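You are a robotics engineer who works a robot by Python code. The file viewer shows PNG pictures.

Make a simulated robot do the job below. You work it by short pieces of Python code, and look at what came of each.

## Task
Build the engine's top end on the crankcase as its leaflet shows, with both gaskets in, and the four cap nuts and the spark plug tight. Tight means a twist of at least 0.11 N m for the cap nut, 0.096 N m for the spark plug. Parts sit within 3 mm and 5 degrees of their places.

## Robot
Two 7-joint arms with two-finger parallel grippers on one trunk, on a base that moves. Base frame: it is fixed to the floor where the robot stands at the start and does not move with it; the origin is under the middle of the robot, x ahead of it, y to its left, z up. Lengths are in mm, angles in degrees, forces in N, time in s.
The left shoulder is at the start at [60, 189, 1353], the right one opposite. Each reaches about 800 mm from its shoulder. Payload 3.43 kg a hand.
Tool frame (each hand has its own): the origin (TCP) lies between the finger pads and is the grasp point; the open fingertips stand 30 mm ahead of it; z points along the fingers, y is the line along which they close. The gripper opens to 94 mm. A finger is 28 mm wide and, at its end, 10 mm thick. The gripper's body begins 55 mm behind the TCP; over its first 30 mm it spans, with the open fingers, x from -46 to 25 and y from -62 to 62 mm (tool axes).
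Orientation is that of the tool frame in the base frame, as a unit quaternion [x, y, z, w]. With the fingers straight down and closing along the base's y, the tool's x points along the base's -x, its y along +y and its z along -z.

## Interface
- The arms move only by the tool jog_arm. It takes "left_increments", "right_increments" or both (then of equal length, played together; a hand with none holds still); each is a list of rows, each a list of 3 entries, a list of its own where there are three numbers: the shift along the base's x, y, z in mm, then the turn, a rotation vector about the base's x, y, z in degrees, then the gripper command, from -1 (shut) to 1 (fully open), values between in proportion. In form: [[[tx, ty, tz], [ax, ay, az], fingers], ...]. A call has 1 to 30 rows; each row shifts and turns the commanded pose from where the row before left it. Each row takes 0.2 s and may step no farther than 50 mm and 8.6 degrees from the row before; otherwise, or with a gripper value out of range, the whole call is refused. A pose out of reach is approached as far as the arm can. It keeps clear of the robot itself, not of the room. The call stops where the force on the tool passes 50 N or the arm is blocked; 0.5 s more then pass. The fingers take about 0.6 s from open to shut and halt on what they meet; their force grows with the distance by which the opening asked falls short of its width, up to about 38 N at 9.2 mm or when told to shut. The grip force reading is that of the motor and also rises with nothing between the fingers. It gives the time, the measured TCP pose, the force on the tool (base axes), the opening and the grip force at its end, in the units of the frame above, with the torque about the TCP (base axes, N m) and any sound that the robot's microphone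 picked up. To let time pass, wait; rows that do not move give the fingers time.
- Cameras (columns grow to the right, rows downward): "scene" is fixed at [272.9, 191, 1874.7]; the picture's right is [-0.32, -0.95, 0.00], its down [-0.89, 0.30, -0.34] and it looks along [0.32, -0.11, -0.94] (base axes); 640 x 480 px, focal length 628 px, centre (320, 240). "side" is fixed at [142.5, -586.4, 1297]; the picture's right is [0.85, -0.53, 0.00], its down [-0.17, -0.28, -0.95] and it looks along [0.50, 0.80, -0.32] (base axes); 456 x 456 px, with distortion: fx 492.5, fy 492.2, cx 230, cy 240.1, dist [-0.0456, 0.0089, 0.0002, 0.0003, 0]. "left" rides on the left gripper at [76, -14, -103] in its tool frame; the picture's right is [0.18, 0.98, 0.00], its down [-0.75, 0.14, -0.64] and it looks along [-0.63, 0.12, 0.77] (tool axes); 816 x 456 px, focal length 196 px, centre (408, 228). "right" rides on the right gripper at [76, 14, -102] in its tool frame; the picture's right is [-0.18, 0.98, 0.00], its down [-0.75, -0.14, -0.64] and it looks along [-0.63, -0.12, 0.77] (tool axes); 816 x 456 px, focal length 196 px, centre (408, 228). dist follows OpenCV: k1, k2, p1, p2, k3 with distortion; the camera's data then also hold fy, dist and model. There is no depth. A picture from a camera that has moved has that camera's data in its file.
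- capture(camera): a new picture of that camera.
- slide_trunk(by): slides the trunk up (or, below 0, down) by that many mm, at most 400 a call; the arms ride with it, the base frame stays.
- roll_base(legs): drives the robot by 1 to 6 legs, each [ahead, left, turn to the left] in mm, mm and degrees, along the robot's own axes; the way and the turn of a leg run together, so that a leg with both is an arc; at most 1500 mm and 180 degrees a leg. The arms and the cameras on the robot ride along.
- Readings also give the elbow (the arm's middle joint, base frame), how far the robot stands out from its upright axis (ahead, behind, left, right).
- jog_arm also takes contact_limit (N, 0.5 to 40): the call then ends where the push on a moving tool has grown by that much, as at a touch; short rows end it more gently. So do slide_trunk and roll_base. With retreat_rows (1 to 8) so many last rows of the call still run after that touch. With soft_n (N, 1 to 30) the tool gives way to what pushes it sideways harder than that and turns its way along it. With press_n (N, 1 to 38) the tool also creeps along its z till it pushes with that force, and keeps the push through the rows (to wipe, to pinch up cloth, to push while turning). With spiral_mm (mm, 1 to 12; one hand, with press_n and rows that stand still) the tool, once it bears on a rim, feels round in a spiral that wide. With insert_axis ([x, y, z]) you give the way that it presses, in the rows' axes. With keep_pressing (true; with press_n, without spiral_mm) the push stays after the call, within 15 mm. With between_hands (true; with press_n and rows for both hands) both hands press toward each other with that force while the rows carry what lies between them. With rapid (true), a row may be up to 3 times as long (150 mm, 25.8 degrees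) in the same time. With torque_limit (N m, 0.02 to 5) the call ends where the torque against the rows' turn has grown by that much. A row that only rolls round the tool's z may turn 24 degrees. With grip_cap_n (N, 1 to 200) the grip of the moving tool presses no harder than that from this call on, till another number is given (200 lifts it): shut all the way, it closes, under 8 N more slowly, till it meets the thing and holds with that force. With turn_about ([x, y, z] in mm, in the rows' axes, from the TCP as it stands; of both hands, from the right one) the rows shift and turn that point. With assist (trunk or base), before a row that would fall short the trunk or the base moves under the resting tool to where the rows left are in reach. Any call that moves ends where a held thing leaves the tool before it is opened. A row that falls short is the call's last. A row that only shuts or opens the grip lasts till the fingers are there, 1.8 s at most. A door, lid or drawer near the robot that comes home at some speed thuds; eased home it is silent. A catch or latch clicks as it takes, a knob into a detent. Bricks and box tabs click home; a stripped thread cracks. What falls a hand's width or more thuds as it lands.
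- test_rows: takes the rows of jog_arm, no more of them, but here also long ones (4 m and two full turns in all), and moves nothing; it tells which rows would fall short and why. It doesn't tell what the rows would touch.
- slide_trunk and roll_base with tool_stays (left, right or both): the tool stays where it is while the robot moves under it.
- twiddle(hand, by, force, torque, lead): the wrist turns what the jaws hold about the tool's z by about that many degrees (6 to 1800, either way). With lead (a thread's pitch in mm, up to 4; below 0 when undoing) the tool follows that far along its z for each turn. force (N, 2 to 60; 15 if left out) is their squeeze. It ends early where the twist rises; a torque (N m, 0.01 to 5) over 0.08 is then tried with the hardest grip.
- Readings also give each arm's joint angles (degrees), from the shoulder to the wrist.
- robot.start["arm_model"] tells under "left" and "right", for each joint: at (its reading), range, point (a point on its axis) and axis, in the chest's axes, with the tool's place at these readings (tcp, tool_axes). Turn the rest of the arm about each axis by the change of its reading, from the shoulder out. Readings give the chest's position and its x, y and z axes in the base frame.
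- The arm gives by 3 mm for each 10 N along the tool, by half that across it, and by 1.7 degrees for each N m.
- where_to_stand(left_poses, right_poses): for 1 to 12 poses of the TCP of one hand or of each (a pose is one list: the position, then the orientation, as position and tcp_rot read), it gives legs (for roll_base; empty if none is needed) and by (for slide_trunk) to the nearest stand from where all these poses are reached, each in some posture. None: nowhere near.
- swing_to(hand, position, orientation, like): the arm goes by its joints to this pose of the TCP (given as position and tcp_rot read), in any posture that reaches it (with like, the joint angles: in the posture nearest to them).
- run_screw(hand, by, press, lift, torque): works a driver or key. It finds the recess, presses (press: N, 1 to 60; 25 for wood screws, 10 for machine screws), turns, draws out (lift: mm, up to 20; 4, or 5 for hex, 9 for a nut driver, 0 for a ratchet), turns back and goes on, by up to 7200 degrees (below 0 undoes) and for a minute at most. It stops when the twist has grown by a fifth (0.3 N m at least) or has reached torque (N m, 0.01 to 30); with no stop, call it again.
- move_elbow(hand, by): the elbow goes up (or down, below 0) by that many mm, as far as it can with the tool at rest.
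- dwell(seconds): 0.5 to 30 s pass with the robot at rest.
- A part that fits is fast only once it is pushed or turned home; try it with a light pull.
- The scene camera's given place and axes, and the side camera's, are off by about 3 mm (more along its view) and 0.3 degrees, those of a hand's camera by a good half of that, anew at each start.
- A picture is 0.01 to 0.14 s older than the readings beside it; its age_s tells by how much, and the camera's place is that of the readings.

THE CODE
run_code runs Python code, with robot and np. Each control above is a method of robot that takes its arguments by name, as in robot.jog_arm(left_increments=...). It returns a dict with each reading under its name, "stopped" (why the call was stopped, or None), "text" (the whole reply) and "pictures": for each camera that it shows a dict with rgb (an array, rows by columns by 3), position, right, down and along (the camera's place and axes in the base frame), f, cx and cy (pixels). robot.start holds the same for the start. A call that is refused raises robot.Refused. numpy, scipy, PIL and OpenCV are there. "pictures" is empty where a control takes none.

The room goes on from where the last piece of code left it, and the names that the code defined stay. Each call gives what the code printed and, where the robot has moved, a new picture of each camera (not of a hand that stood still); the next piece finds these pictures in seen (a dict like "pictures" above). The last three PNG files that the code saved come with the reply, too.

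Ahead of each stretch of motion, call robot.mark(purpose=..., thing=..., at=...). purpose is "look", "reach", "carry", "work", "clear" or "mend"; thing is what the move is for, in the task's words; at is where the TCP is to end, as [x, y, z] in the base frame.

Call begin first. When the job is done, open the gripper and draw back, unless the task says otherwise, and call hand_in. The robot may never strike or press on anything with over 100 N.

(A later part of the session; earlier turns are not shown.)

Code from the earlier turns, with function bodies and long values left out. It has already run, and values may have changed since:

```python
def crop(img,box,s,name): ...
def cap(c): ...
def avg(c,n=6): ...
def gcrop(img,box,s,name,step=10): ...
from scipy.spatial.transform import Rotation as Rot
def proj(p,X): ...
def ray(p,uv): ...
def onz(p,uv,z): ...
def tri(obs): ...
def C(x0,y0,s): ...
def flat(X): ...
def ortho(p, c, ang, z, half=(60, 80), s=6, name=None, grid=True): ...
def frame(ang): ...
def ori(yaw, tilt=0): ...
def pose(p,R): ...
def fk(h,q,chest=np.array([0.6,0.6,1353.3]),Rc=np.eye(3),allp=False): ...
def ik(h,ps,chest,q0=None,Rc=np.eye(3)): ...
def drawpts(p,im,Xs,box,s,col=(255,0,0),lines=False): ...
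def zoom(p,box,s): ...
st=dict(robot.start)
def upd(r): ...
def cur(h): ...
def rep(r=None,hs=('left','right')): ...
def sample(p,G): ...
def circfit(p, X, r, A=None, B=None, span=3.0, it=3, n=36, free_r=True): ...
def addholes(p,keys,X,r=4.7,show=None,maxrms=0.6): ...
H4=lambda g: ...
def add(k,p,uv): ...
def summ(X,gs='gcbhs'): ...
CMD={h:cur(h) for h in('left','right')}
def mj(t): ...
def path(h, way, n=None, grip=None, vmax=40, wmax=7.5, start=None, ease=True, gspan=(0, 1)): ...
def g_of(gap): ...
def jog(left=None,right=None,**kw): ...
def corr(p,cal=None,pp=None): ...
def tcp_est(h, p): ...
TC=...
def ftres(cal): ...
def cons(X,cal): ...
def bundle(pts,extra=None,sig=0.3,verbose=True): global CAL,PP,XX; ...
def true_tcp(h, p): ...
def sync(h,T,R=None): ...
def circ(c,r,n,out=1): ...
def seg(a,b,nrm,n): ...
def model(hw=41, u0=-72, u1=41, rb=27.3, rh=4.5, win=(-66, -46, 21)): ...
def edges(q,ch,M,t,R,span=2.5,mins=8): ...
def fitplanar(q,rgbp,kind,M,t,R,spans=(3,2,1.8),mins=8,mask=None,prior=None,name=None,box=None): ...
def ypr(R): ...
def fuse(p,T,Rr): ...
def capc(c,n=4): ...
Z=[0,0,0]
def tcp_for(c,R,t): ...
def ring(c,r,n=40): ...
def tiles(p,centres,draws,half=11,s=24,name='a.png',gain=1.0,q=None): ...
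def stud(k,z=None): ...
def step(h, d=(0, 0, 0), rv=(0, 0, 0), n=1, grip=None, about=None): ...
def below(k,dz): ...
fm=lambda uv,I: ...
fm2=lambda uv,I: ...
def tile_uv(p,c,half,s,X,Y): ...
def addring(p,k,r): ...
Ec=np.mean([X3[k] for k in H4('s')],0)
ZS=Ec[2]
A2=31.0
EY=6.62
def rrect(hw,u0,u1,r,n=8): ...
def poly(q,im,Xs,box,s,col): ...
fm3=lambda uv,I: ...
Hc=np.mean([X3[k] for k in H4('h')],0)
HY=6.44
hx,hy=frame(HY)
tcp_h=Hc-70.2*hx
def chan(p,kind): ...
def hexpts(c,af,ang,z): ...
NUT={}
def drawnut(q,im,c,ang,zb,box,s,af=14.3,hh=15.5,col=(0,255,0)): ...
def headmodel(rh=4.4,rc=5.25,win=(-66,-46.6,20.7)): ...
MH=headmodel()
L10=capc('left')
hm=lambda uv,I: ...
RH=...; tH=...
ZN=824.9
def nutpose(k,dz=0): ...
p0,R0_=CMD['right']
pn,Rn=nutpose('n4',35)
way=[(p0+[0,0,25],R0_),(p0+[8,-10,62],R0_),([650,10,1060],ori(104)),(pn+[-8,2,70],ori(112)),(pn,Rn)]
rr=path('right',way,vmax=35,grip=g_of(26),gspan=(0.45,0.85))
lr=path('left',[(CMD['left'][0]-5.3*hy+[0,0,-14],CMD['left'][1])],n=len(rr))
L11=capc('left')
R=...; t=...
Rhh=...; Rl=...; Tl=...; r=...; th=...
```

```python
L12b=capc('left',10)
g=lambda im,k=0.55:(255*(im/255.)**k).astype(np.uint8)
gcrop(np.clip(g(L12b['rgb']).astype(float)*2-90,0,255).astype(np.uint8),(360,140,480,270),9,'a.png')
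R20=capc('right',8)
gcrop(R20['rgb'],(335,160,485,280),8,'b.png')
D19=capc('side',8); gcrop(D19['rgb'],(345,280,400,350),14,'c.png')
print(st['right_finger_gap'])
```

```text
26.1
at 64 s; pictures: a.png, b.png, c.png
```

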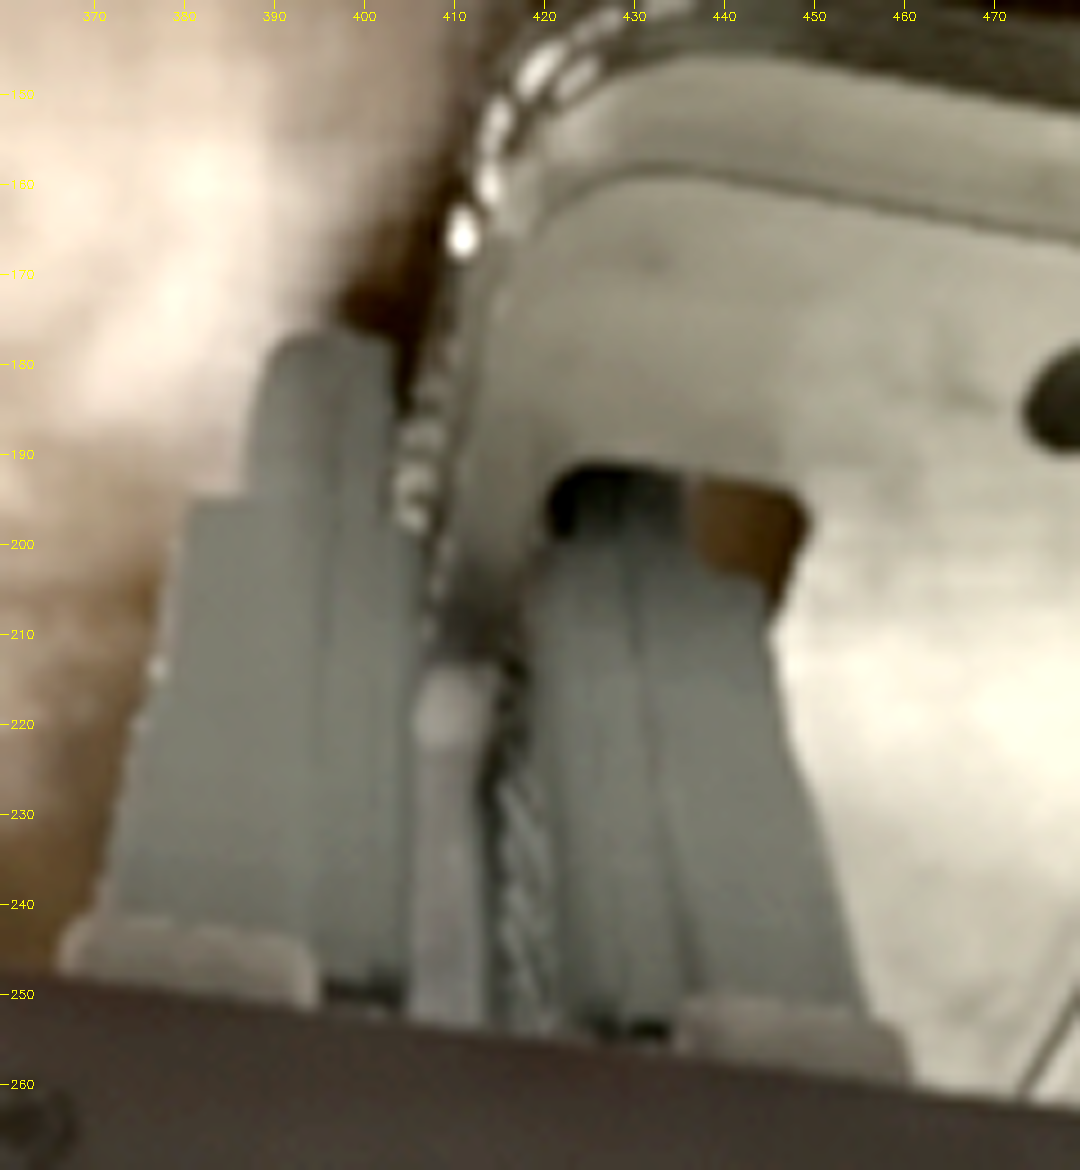

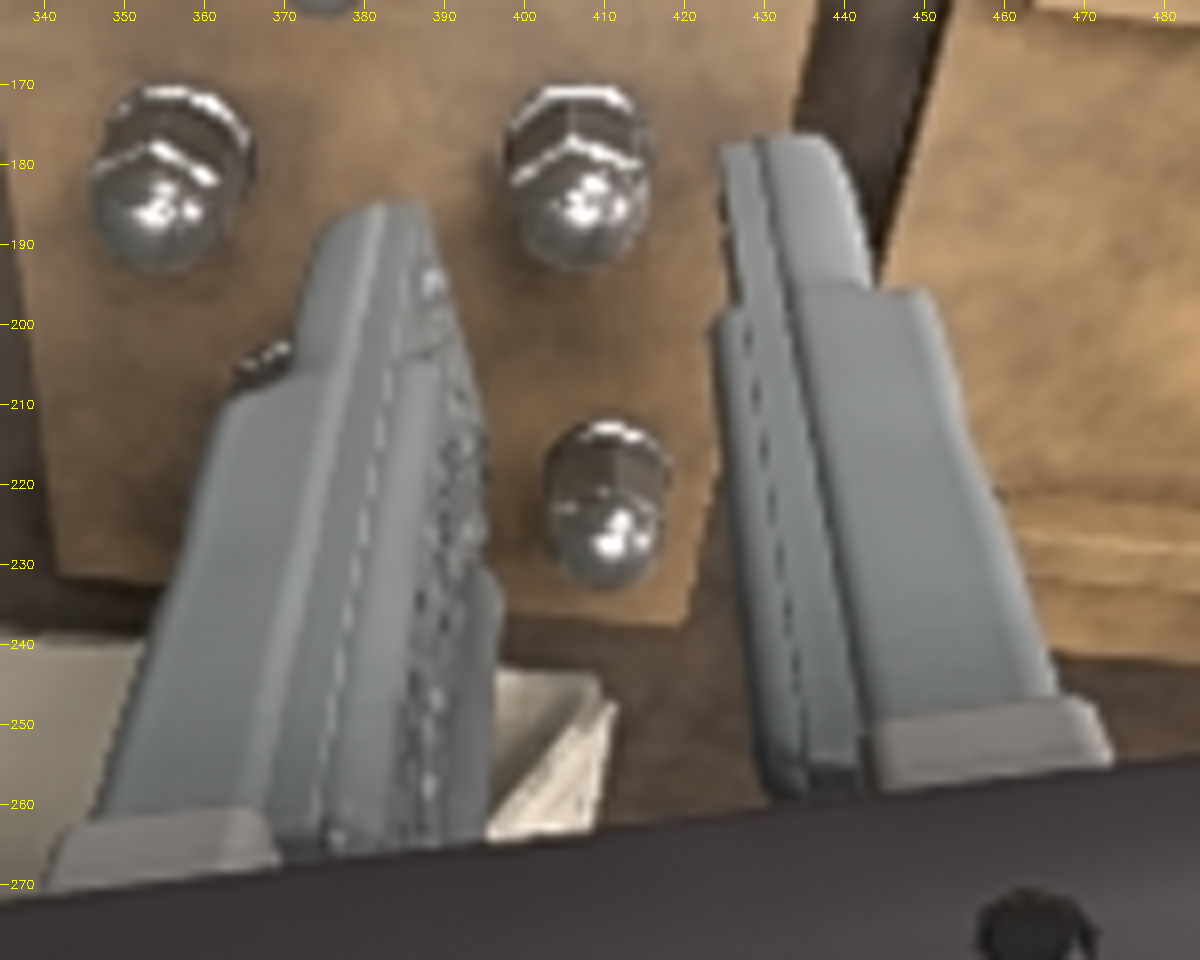

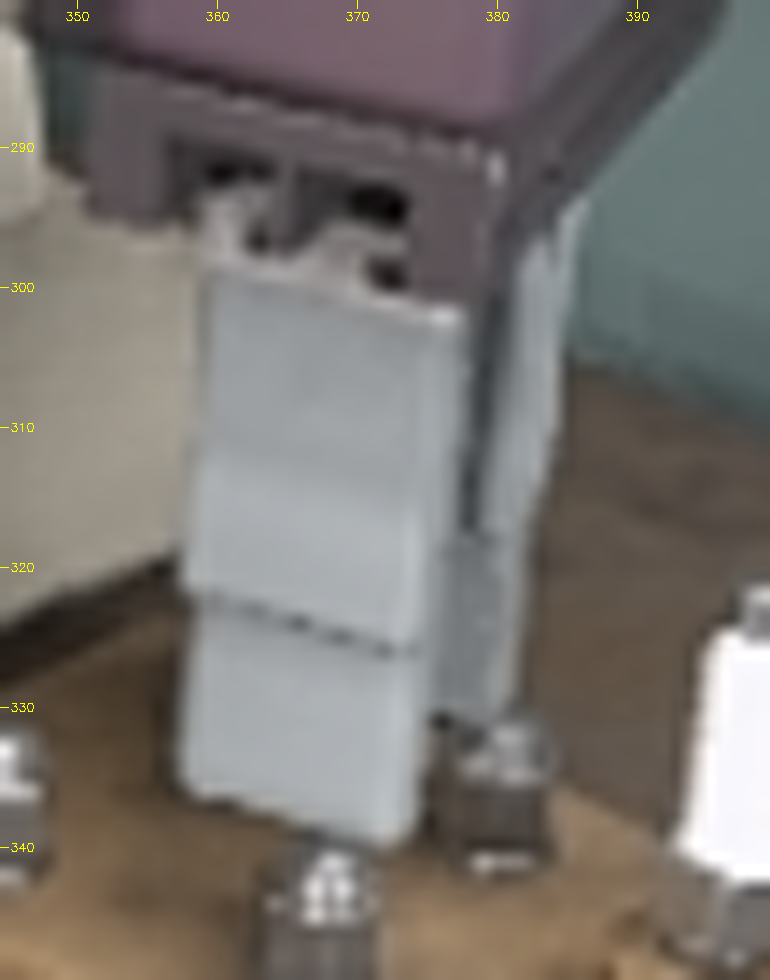

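```python
q=corr(TC['right']); rr_=C(335,160,8)
def onx(q,uv,x):
    d=ray(q,uv); return q['position']+d*(x-q['position'][0])/d[0]
for nm,w in {'tipR':(725,145),'ribR_base':(742,310),'ribR_top':(713,320),'stepR':(865,290),'stepR_out':(925,292),'tipL':(425,203),'ribL_base':(395,362),'ribL_top':(430,362)}.items():
    print(nm,onx(q,rr_(*w),13.8),onx(q,rr_(*w),12))
```

```text
tipR [13.8  14.21 30.9 ] [12.   14.23 34.6 ]
ribR_base [13.8  13.58  3.16] [12.   13.59  6.07]
ribR_top [13.8  11.33  2.42] [12.   11.27  5.31]
stepR [13.8  22.83  3.17] [12.   23.09  6.08]
stepR_out [13.8  27.01  1.57] [12.   27.39  4.43]
tipL [ 13.8  -13.21  29.81] [ 12.   -13.97  33.48]
ribL_base [ 13.8  -13.52   3.78] [ 12.   -14.29   6.7 ]
ribL_top [ 13.8  -10.65   2.96] [ 12.   -11.34   5.86]
at 64 s; pictures: none, as the robot has not moved
```

```python
robot.mark(purpose='mend',thing='cylinder head',at=(CMD['left'][0]+[0,0,4.5]).tolist())
r=jog(left=[[Z,Z,g_of(17)]]+step('left',(0,0,4.5),(0.3,0.3,0),grip=g_of(17))+[[Z,Z,g_of(17)],[Z,Z,-1.0]])
L13=capc('left'); Tl,Rl=true_tcp('left',L13)
th,Rhh=fitplanar(corr(TC['left']),L13,'bright',MH,th+[0,0,4.5],Rhh,spans=(4,3,2,1.8),mins=20,mask=lambda uv,I:~((uv[:,1]>175)&(uv[:,0]>405)&(uv[:,0]<452))&(uv[:,1]<262),name='a.png',prior=np.array([4,4,3,1,1,1])); print(th,Tl+Rl.apply(th),ypr(Rl*Rhh))
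```

```text
left cmd [546.76 289.22 861.87] meas-cmd [-0.46  3.98 -1.47] [-0.39 -0.06 -0.12]
stopped: None | sound: {}
left [546.3 293.2 860.4] yaw -83.68 z [-0.0042, -0.0016, -1.0] F [-0.1, -0.5, -0.1] T [-0.14, -0.14, -0.05] gap 7.6 37.8 q [17.5, 70.8, 29.5, 91.5, -0.1, -11.9, -101.1]
left joints allow a turn about the tool's z of: [70.0, -270.0]
fit n 89 rms px 0.14 bias 0.11 groups [0.15, -0.04, 0.04, 0.25, 0.08, None, None, None, None]
[-0.26 70.45  9.29] [615.62 301.26 851.63] yaw -83.73 normal [0.25 0.09]
at 66 s; pictures: scene, left, side, a.png
```

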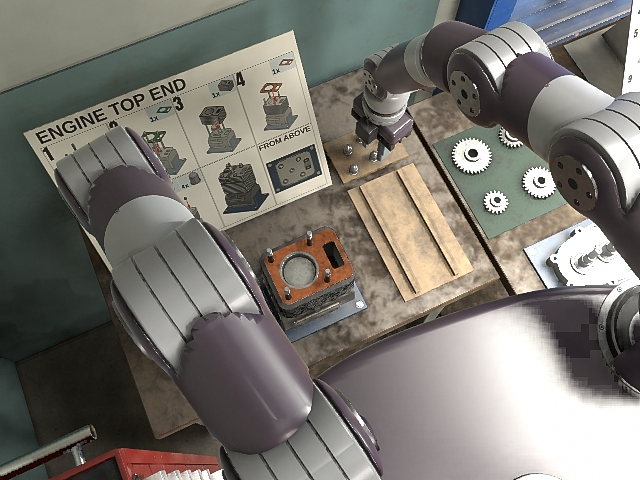

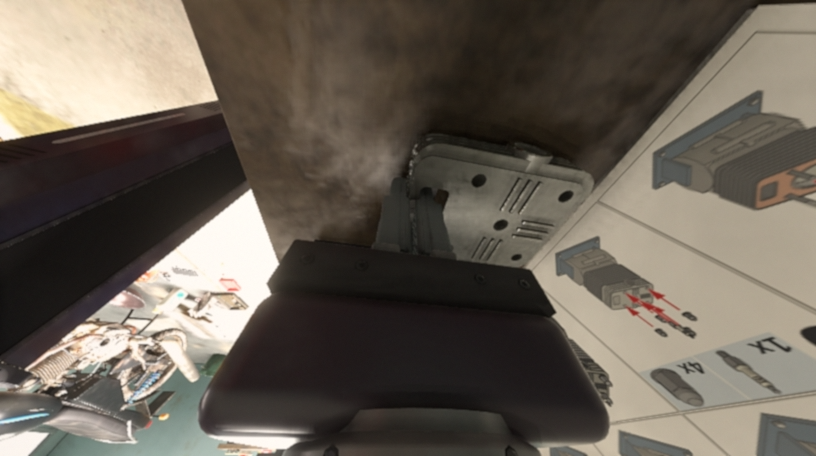

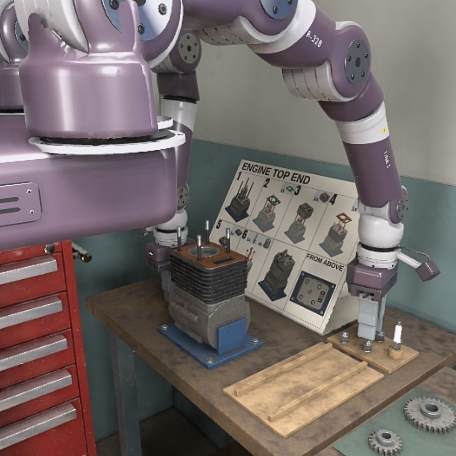

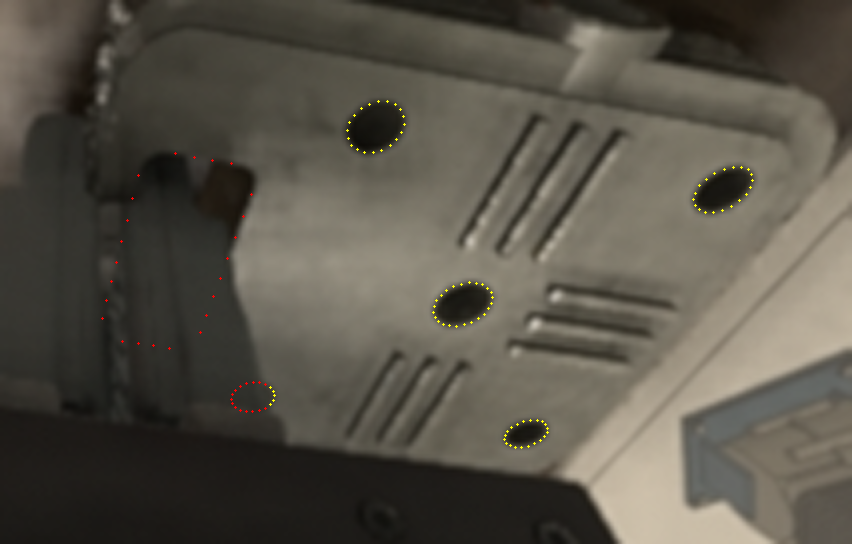

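```python
hm3=lambda uv,I:(I<5)&(I!=2)&(uv[:,1]<265)
robot.mark(purpose='carry',thing='cylinder head',at=[548,72,1090])
r=jog(left=path('left',[(CMD['left'][0]+[0,0,20],CMD['left'][1])],vmax=7))
L14=capc('left'); Tl,Rl=true_tcp('left',L14)
th,Rhh=fitplanar(corr(TC['left']),L14,'bright',MH,th,Rhh,spans=(5,4,3,2,1.8),mins=20,mask=hm3,name='a.png',prior=np.array([4,4,6,5,5,2])); print(th,Tl+Rl.apply(th),ypr(Rl*Rhh))
```

```text
left cmd [546.76 289.22 881.87] meas-cmd [-1.16  2.68 -1.17] [-0.39 -0.06 -0.12]
stopped: None | sound: {}
left [545.6 291.9 880.7] yaw -83.68 z [-0.0042, -0.0016, -1.0] F [0.2, 0.5, -8.5] T [-0.05, 0.48, 0.04] gap 7.6 37.7 q [17.1, 66.7, 30.1, 95.0, 0.4, -11.8, -101.3]
left joints allow a turn about the tool's z of: [70.0, -270.0]
fit n 84 rms px 0.14 bias 0.14 groups [0.18, -0.02, None, 0.26, 0.08, None, None, None, None]
[-0.32 70.49  9.82] [615.98 299.27 870.66] yaw -83.69 normal [ 0.56 -0.14]
at 68 s; pictures: scene, left, side, a.png
```

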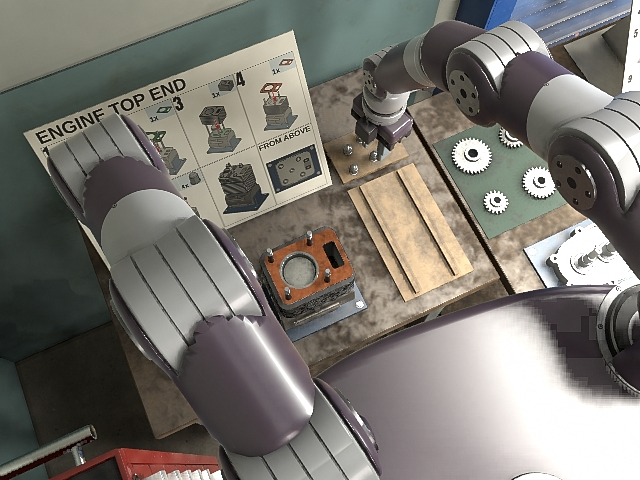

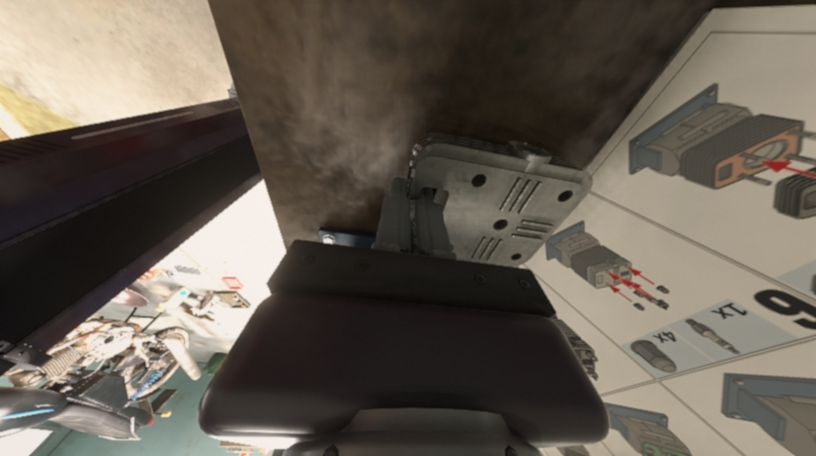

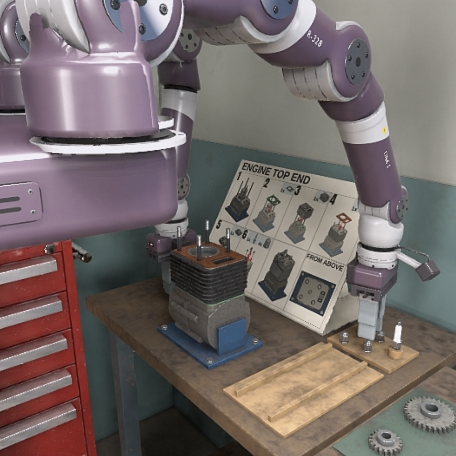

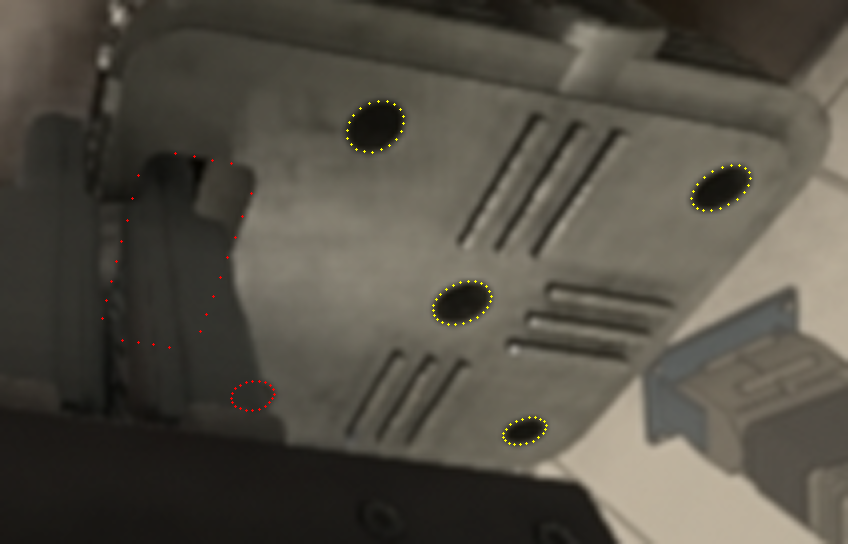

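```python
Rl_t=Rot.from_euler('z',EY,degrees=True)*Rhh.inv(); HH=32
tgt=np.array([Ec[0],Ec[1],ZS+12+HH])-Rl_t.apply(th); print(tgt,Rl_t.apply([0,0,1]))
sync('left',(Tl+cur('left')[0])/2,cur('left')[1])
p0,R0_=CMD['left']
way=[(p0+[0,0,60],ori(-80)),(p0+[0,-10,185],ori(-50)),([548,200,1104],ori(-18)),([548,105,1104],ori(3)),(tgt,Rl_t)]
lr=path('left',way,vmax=26,wmax=6); print(len(lr),robot.test_rows(left_increments=lr[:30])['text'])
r=jog(left=lr)
L15=capc('left');D15=capc('side');S15=capc('scene'); Tl,Rl=true_tcp('left',L15)
th,Rhh=fitplanar(corr(TC['left']),L15,'bright',MH,th,Rhh,spans=(3,2,1.8),mins=20,mask=hm3,name='a.png',prior=np.array([2,2,2,1,1,1])); ch=Tl+Rl.apply(th); Rw=Rl*Rhh; print(th,ch,ypr(Rw))
gcrop(D15['rgb'],(160,170,260,290),9,'b.png')
gcrop(np.clip(L15['rgb']*1.3,0,255).astype(np.uint8),(370,80,620,280),5,'c.png')
```

```text
[ 547.85   72.2  1087.98] [ 0.    0.01 -1.  ]
19 left hand would fall short: row 11, 14, 16 (row 11: the arm can't take that pose from this posture; short by 9.0 mm and 3.0 degrees; another posture of the arm reaches the last pose; with assist the robot looks for a place from which the rows are in reach)
left cmd [ 547.85   72.2  1087.98] meas-cmd [  0.05 180.4    5.92] [ -0.15   0.3  -40.71]
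stopped: None | sound: {}
left [ 547.9  252.6 1093.9] yaw -34.08 z [0.0006, 0.0019, -1.0] F [1.0, 0.6, -7.8] T [-0.45, 0.27, 0.01] gap 7.6 38.3 q [8.9, 33.9, 18.4, 127.7, 17.7, -0.2, -60.8]
left hand out of reach, approached as far as the arm can: row 11 (row 11: joint 4 at its end (1 is at the shoulder); short by 9.0 mm and 3.0 degrees)
left joints allow a turn about the tool's z of: [140.0, -360.0]
fit n 84 rms px 0.17 bias 0.12 groups [0.18, -0.04, None, 0.32, 0.04, None, None, None, None]
[-0.37 70.46  9.82] [ 587.84  310.51 1084.11] yaw -34.19 normal [0.34 0.22]
at 72 s; pictures: scene, left, side, a.png, b.png, c.png
```

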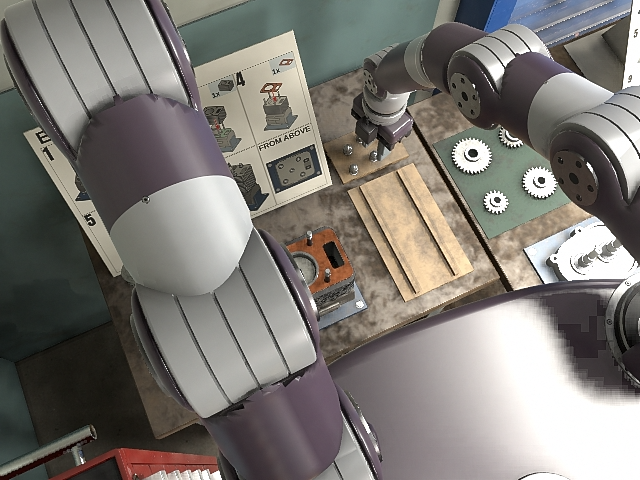

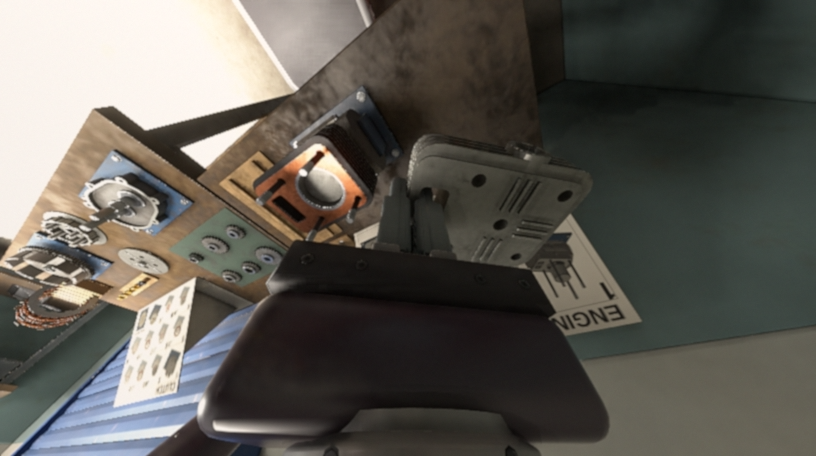

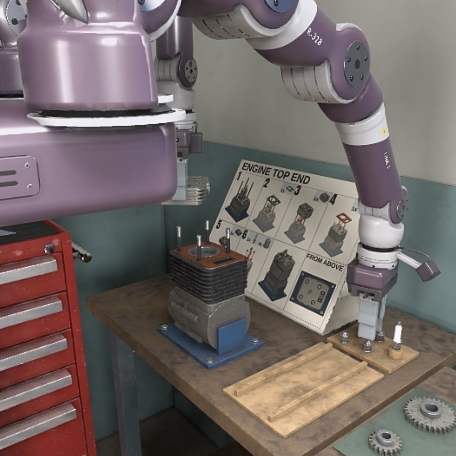

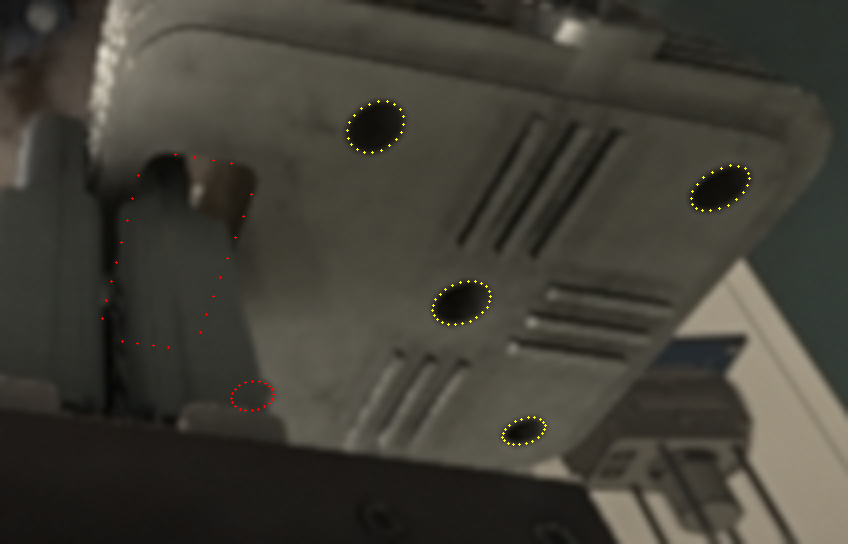

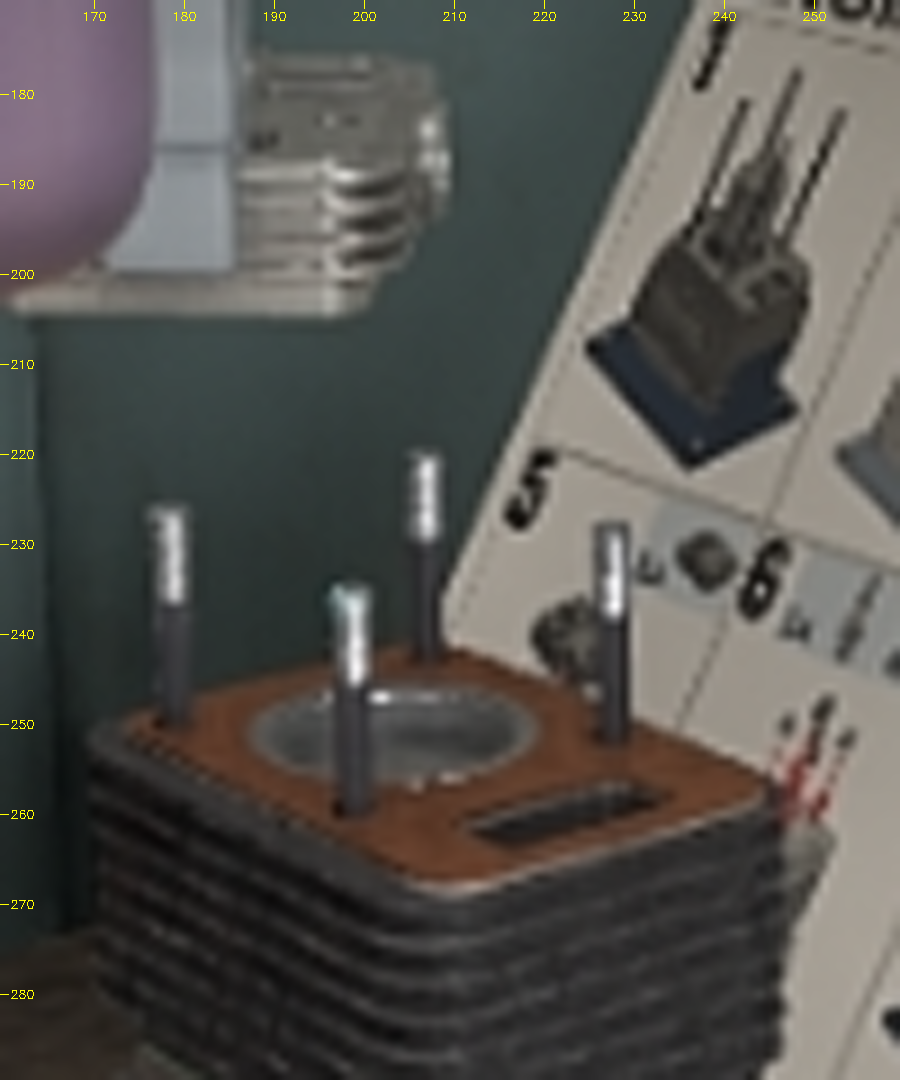

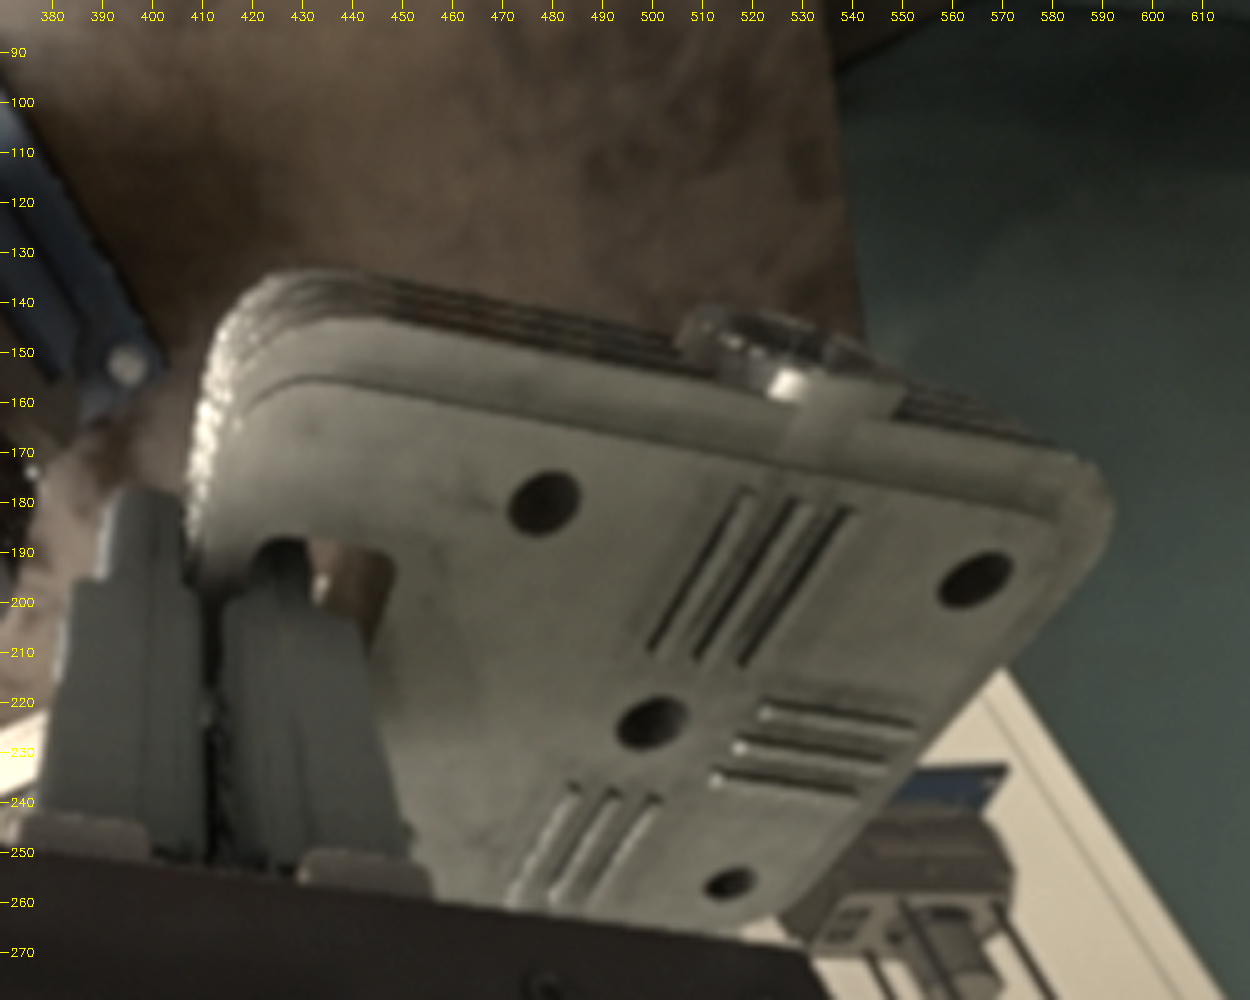

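```python
print(st['chest position'],st['trunk travel left (down, up)'],st['right_position'],st['right_joint angles'])
sync('left',(Tl+cur('left')[0])/2,cur('left')[1])
def ok(**kw):
    t=robot.test_rows(**kw)['text']; print(t); return t.startswith('every row')
p0,R0_=CMD['left']
for way in ([([548,200,1104],ori(-18)),([548,105,1104],ori(3)),(tgt,Rl_t)],
            [([565,200,1110],ori(-18)),([560,105,1108],ori(3)),(tgt,Rl_t)],
            [([590,200,1115],ori(-18)),([575,105,1110],ori(3)),(tgt,Rl_t)]):
    lr=path('left',way,vmax=22,wmax=6); print(len(lr)); ok(left_increments=lr)
```

```text
[222.6, 21.4, 1368.8] [-922.0, 68.0] [752.6, -67.4, 892.7] [-12.0, 86.9, 16.6, 43.3, 0.2, 33.1, -102.2]
10
every row is in reach
10
every row is in reach
11
every row is in reach
at 72 s; pictures: scene, side
```

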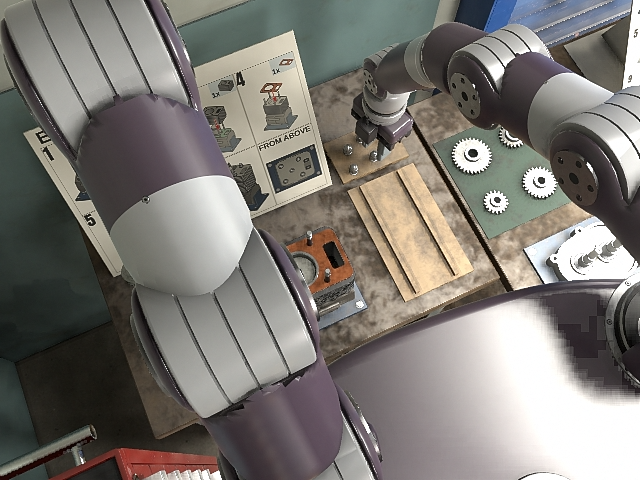

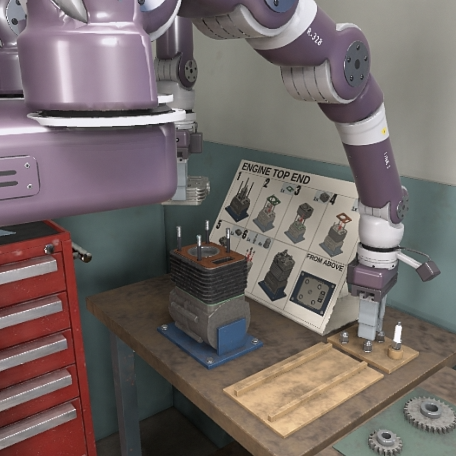

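```python
robot.mark(purpose='carry',thing='cylinder head',at=tgt.tolist())
r=upd(robot.slide_trunk(by=-80,tool_stays='both')); rep(r); print(st['chest position'])
for h in('left','right'): sync(h,cur(h)[0],cur(h)[1])
lr=path('left',[([552,200,1104],ori(-18)),([550,105,1104],ori(3)),(tgt,Rl_t)],vmax=22,wmax=6)
if ok(left_increments=lr):
    r=jog(left=lr)
    L15=capc('left');D15=capc('side');S15=capc('scene'); Tl,Rl=true_tcp('left',L15)
    th,Rhh=fitplanar(corr(TC['left']),L15,'bright',MH,th,Rhh,spans=(3,2,1.8),mins=20,mask=hm3,prior=np.array([2,2,2,1,1,1])); ch=Tl+Rl.apply(th); Rw=Rl*Rhh; print(th,ch,ypr(Rw))
    gcrop(D15['rgb'],(160,170,260,290),9,'b.png')
    gcrop(np.clip(L15['rgb']*1.3,0,255).astype(np.uint8),(350,60,620,280),5,'c.png')
```

```text
stopped: None | sound: {}
left [ 547.4  252.4 1094.2] yaw -34.08 z [0.0006, 0.0019, -1.0] F [0.2, -1.0, -7.8] T [-0.43, 0.3, 0.05] gap 7.6 38.0 q [8.9, 34.8, 15.4, 129.7, 28.1, -0.1, -71.1]
right [753.1 -66.7 894.1] yaw 113.99 z [0.0005, 0.0044, -1.0] F [0.3, -0.2, -0.1] T [-0.01, 0.01, 0.02] gap 26.1 0.1 q [-12.0, 86.6, 15.4, 45.0, 0.2, 32.9, -102.2]
[222.2, 21.6, 1364.0]
left hand would fall short: row 8 (row 8: joint 5 at its end (1 is at the shoulder); short by 22.0 mm and 4.0 degrees; another posture of the arm reaches the last pose; with assist the robot looks for a place from which the rows are in reach)
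at 73 s; pictures: scene, side
```

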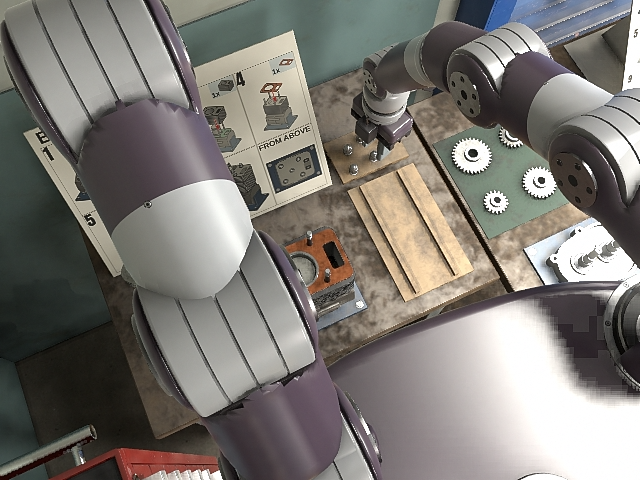

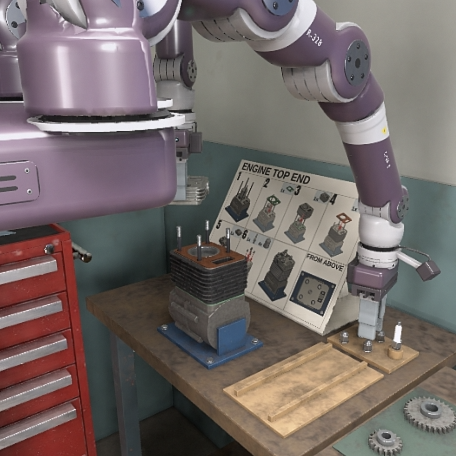

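```python
print(r['text'][-700:])
ch0=np.array(st['chest position']); q0=np.array(st['left_joint angles'])
for ps in (pose(tgt,Rl_t),pose(tgt-[0,0,57],Rl_t)):
    for j3 in(10,20,30,40):
        qq=q0.copy(); qq[4]=0; qq[2]=j3; qq[6]=20
        q,e=ik('left',ps,ch0,qq); print(q.round(1),round(e,2))
for nm,way in {'a':[([548,200,1104],ori(-18)),([548,105,1104],ori(3)),(tgt,Rl_t)],
            'b':[([565,200,1110],ori(-18)),([560,105,1108],ori(3)),(tgt,Rl_t)],
            'c':[([590,200,1115],ori(-18)),([575,105,1110],ori(3)),(tgt,Rl_t)],
            'd':[([570,215,1110],Rot.from_rotvec(np.radians([0,-3,0]))*ori(-22)),([565,120,1110],Rot.from_rotvec(np.radians([0,-2,0]))*ori(0)),(tgt,Rl_t)],
            'e':[([570,215,1110],Rot.from_rotvec(np.radians([0,3,0]))*ori(-22)),([565,120,1110],Rot.from_rotvec(np.radians([0,2,0]))*ori(0)),(tgt,Rl_t)]}.items():
    lr=path('left',way,vmax=22,wmax=6); print(nm,len(lr)); ok(left_increments=lr+step('left',(0,0,-57),n=12))
```

```text
angles: [8.9, 34.8, 15.4, 129.7, 28.1, -0.1, -71.1]
left_elbow: [508.3, 245.8, 1572.2]
left hand out of reach, approached as far as the arm can: row 1
right_position: [753.1, -66.7, 894.1]
right_tcp_rot: [0.839, -0.545, -0.001, -0.002]
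right_wrist_force: [0.3, -0.2, -0.1]
right_ft_torque: [-0.01, 0.01, 0.02]
right_finger_gap: 26.1
right_finger_force: 0.1
right_joint angles: [-12.0, 86.6, 15.4, 45.0, 0.2, 32.9, -102.2]
right_elbow: [578.2, -105.2, 1308.7]
trunk travel left (down, up): [-923.0, 67.0]
robot x, y, heading: [217.4, 23.6, 0.0]
stands out: [589.0, 249.0, 286.0, 265.0]
chest position: [222.2, 21.6, 1364.0]
chest axes: [[1.0, 0.0, -0.0026], [0.0, 1.0, -0.0009], [0.0026, 0.0009, 1.0]]
[-27.6  39.1  12.2 124.4  -4.7   4.4  38.9] 0.0
[-27.6  36.1  17.6 121.2  -3.9   5.2  38.1] 0.0
[-27.6  33.1  22.8 118.   -3.3   6.2  37.5] 0.0
[-27.6  30.1  27.9 114.8  -2.8   7.2  37. ] 0.0
[-27.6  50.2  12.8 119.8   7.5  -2.7  26.8] 0.0
[-27.6  47.9  16.8 117.4   9.6  -2.1  24.7] 0.0
[-27.6  46.7  19.  116.1  11.5  -1.8  22.7] 0.0
[-27.6  34.8  39.7 102.8  -7.1   2.9  41.3] 0.0
a 10
left hand would fall short: row 8 (row 8: joint 5 at its end (1 is at the shoulder); short by 11.0 mm and 2.0 degrees; another posture of the arm reaches the last pose; with assist the robot looks for a place from which the rows are in reach)
b 10
left hand would fall short: row 3 (row 3: the arm can't take that pose from this posture; short by 22.0 mm and 6.0 degrees; another posture of the arm reaches the last pose; with assist the robot looks for a place from which the rows are in reach)
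c 11
every row is in reach
d 10
every row is in reach
e 10
every row is in reach
at 73 s; pictures: scene, side
```

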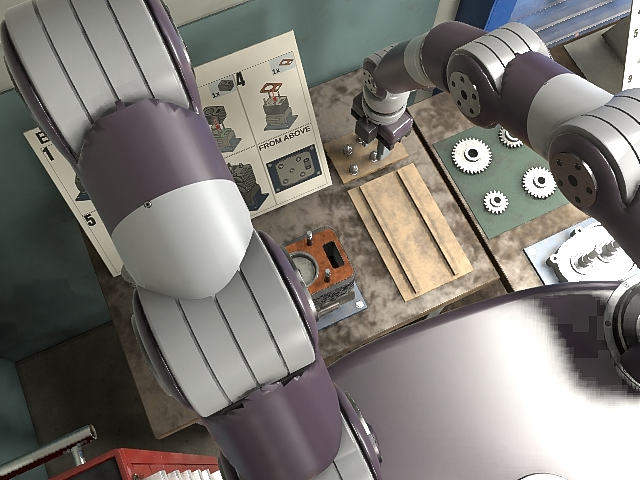

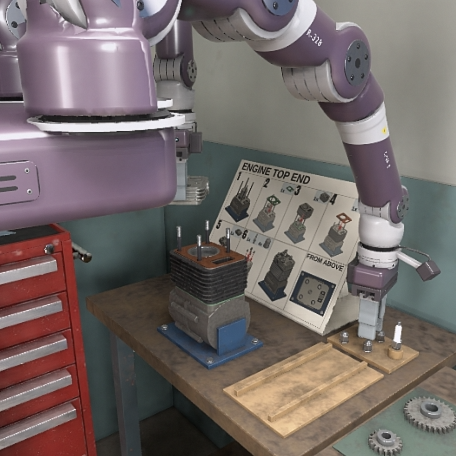

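```python
way=[([578,215,1112],Rot.from_rotvec(np.radians([0,3,0]))*ori(-22)),([570,120,1112],Rot.from_rotvec(np.radians([0,2,0]))*ori(0)),(tgt,Rl_t)]
lr=path('left',way,vmax=18,wmax=5)
if ok(left_increments=lr):
    r=jog(left=lr)
    L15=capc('left');D15=capc('side');S15=capc('scene'); Tl,Rl=true_tcp('left',L15)
    th,Rhh=fitplanar(corr(TC['left']),L15,'bright',MH,th,Rhh,spans=(3,2,1.8),mins=20,mask=hm3,prior=np.array([2,2,2,1,1,1])); ch=Tl+Rl.apply(th); Rw=Rl*Rhh; print(th,ch,ypr(Rw),st['chest position'])
    gcrop(D15['rgb'],(160,170,260,290),9,'b.png')
    gcrop(np.clip(L15['rgb']*1.3,0,255).astype(np.uint8),(350,60,620,280),5,'c.png')
```

```text
every row is in reach
left cmd [ 547.85   72.2  1087.98] meas-cmd [-0.85 -2.8  -1.48] [ 0.15 -0.37 -0.1 ]
stopped: None | sound: {}
left [ 547.    69.4 1086.5] yaw 6.54 z [0.0095, 0.0086, -0.9999] F [-0.2, -0.3, -8.3] T [-0.52, -0.06, 0.02] gap 7.6 37.6 q [-28.1, 51.6, -9.8, 136.3, 154.4, -1.7, -119.9]
left joints allow a turn about the tool's z of: [220.0, -140.0]
fit n 84 rms px 0.16 bias 0.01 groups [0.06, -0.06, None, 0.12, -0.09, None, None, None, None]
[-0.42 70.45  9.74] [ 539.72  139.84 1077.32] yaw 6.46 normal [-0.45  0.01] [221.6, 20.4, 1366.9]
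at 77 s; pictures: scene, left, side, b.png, c.png
```

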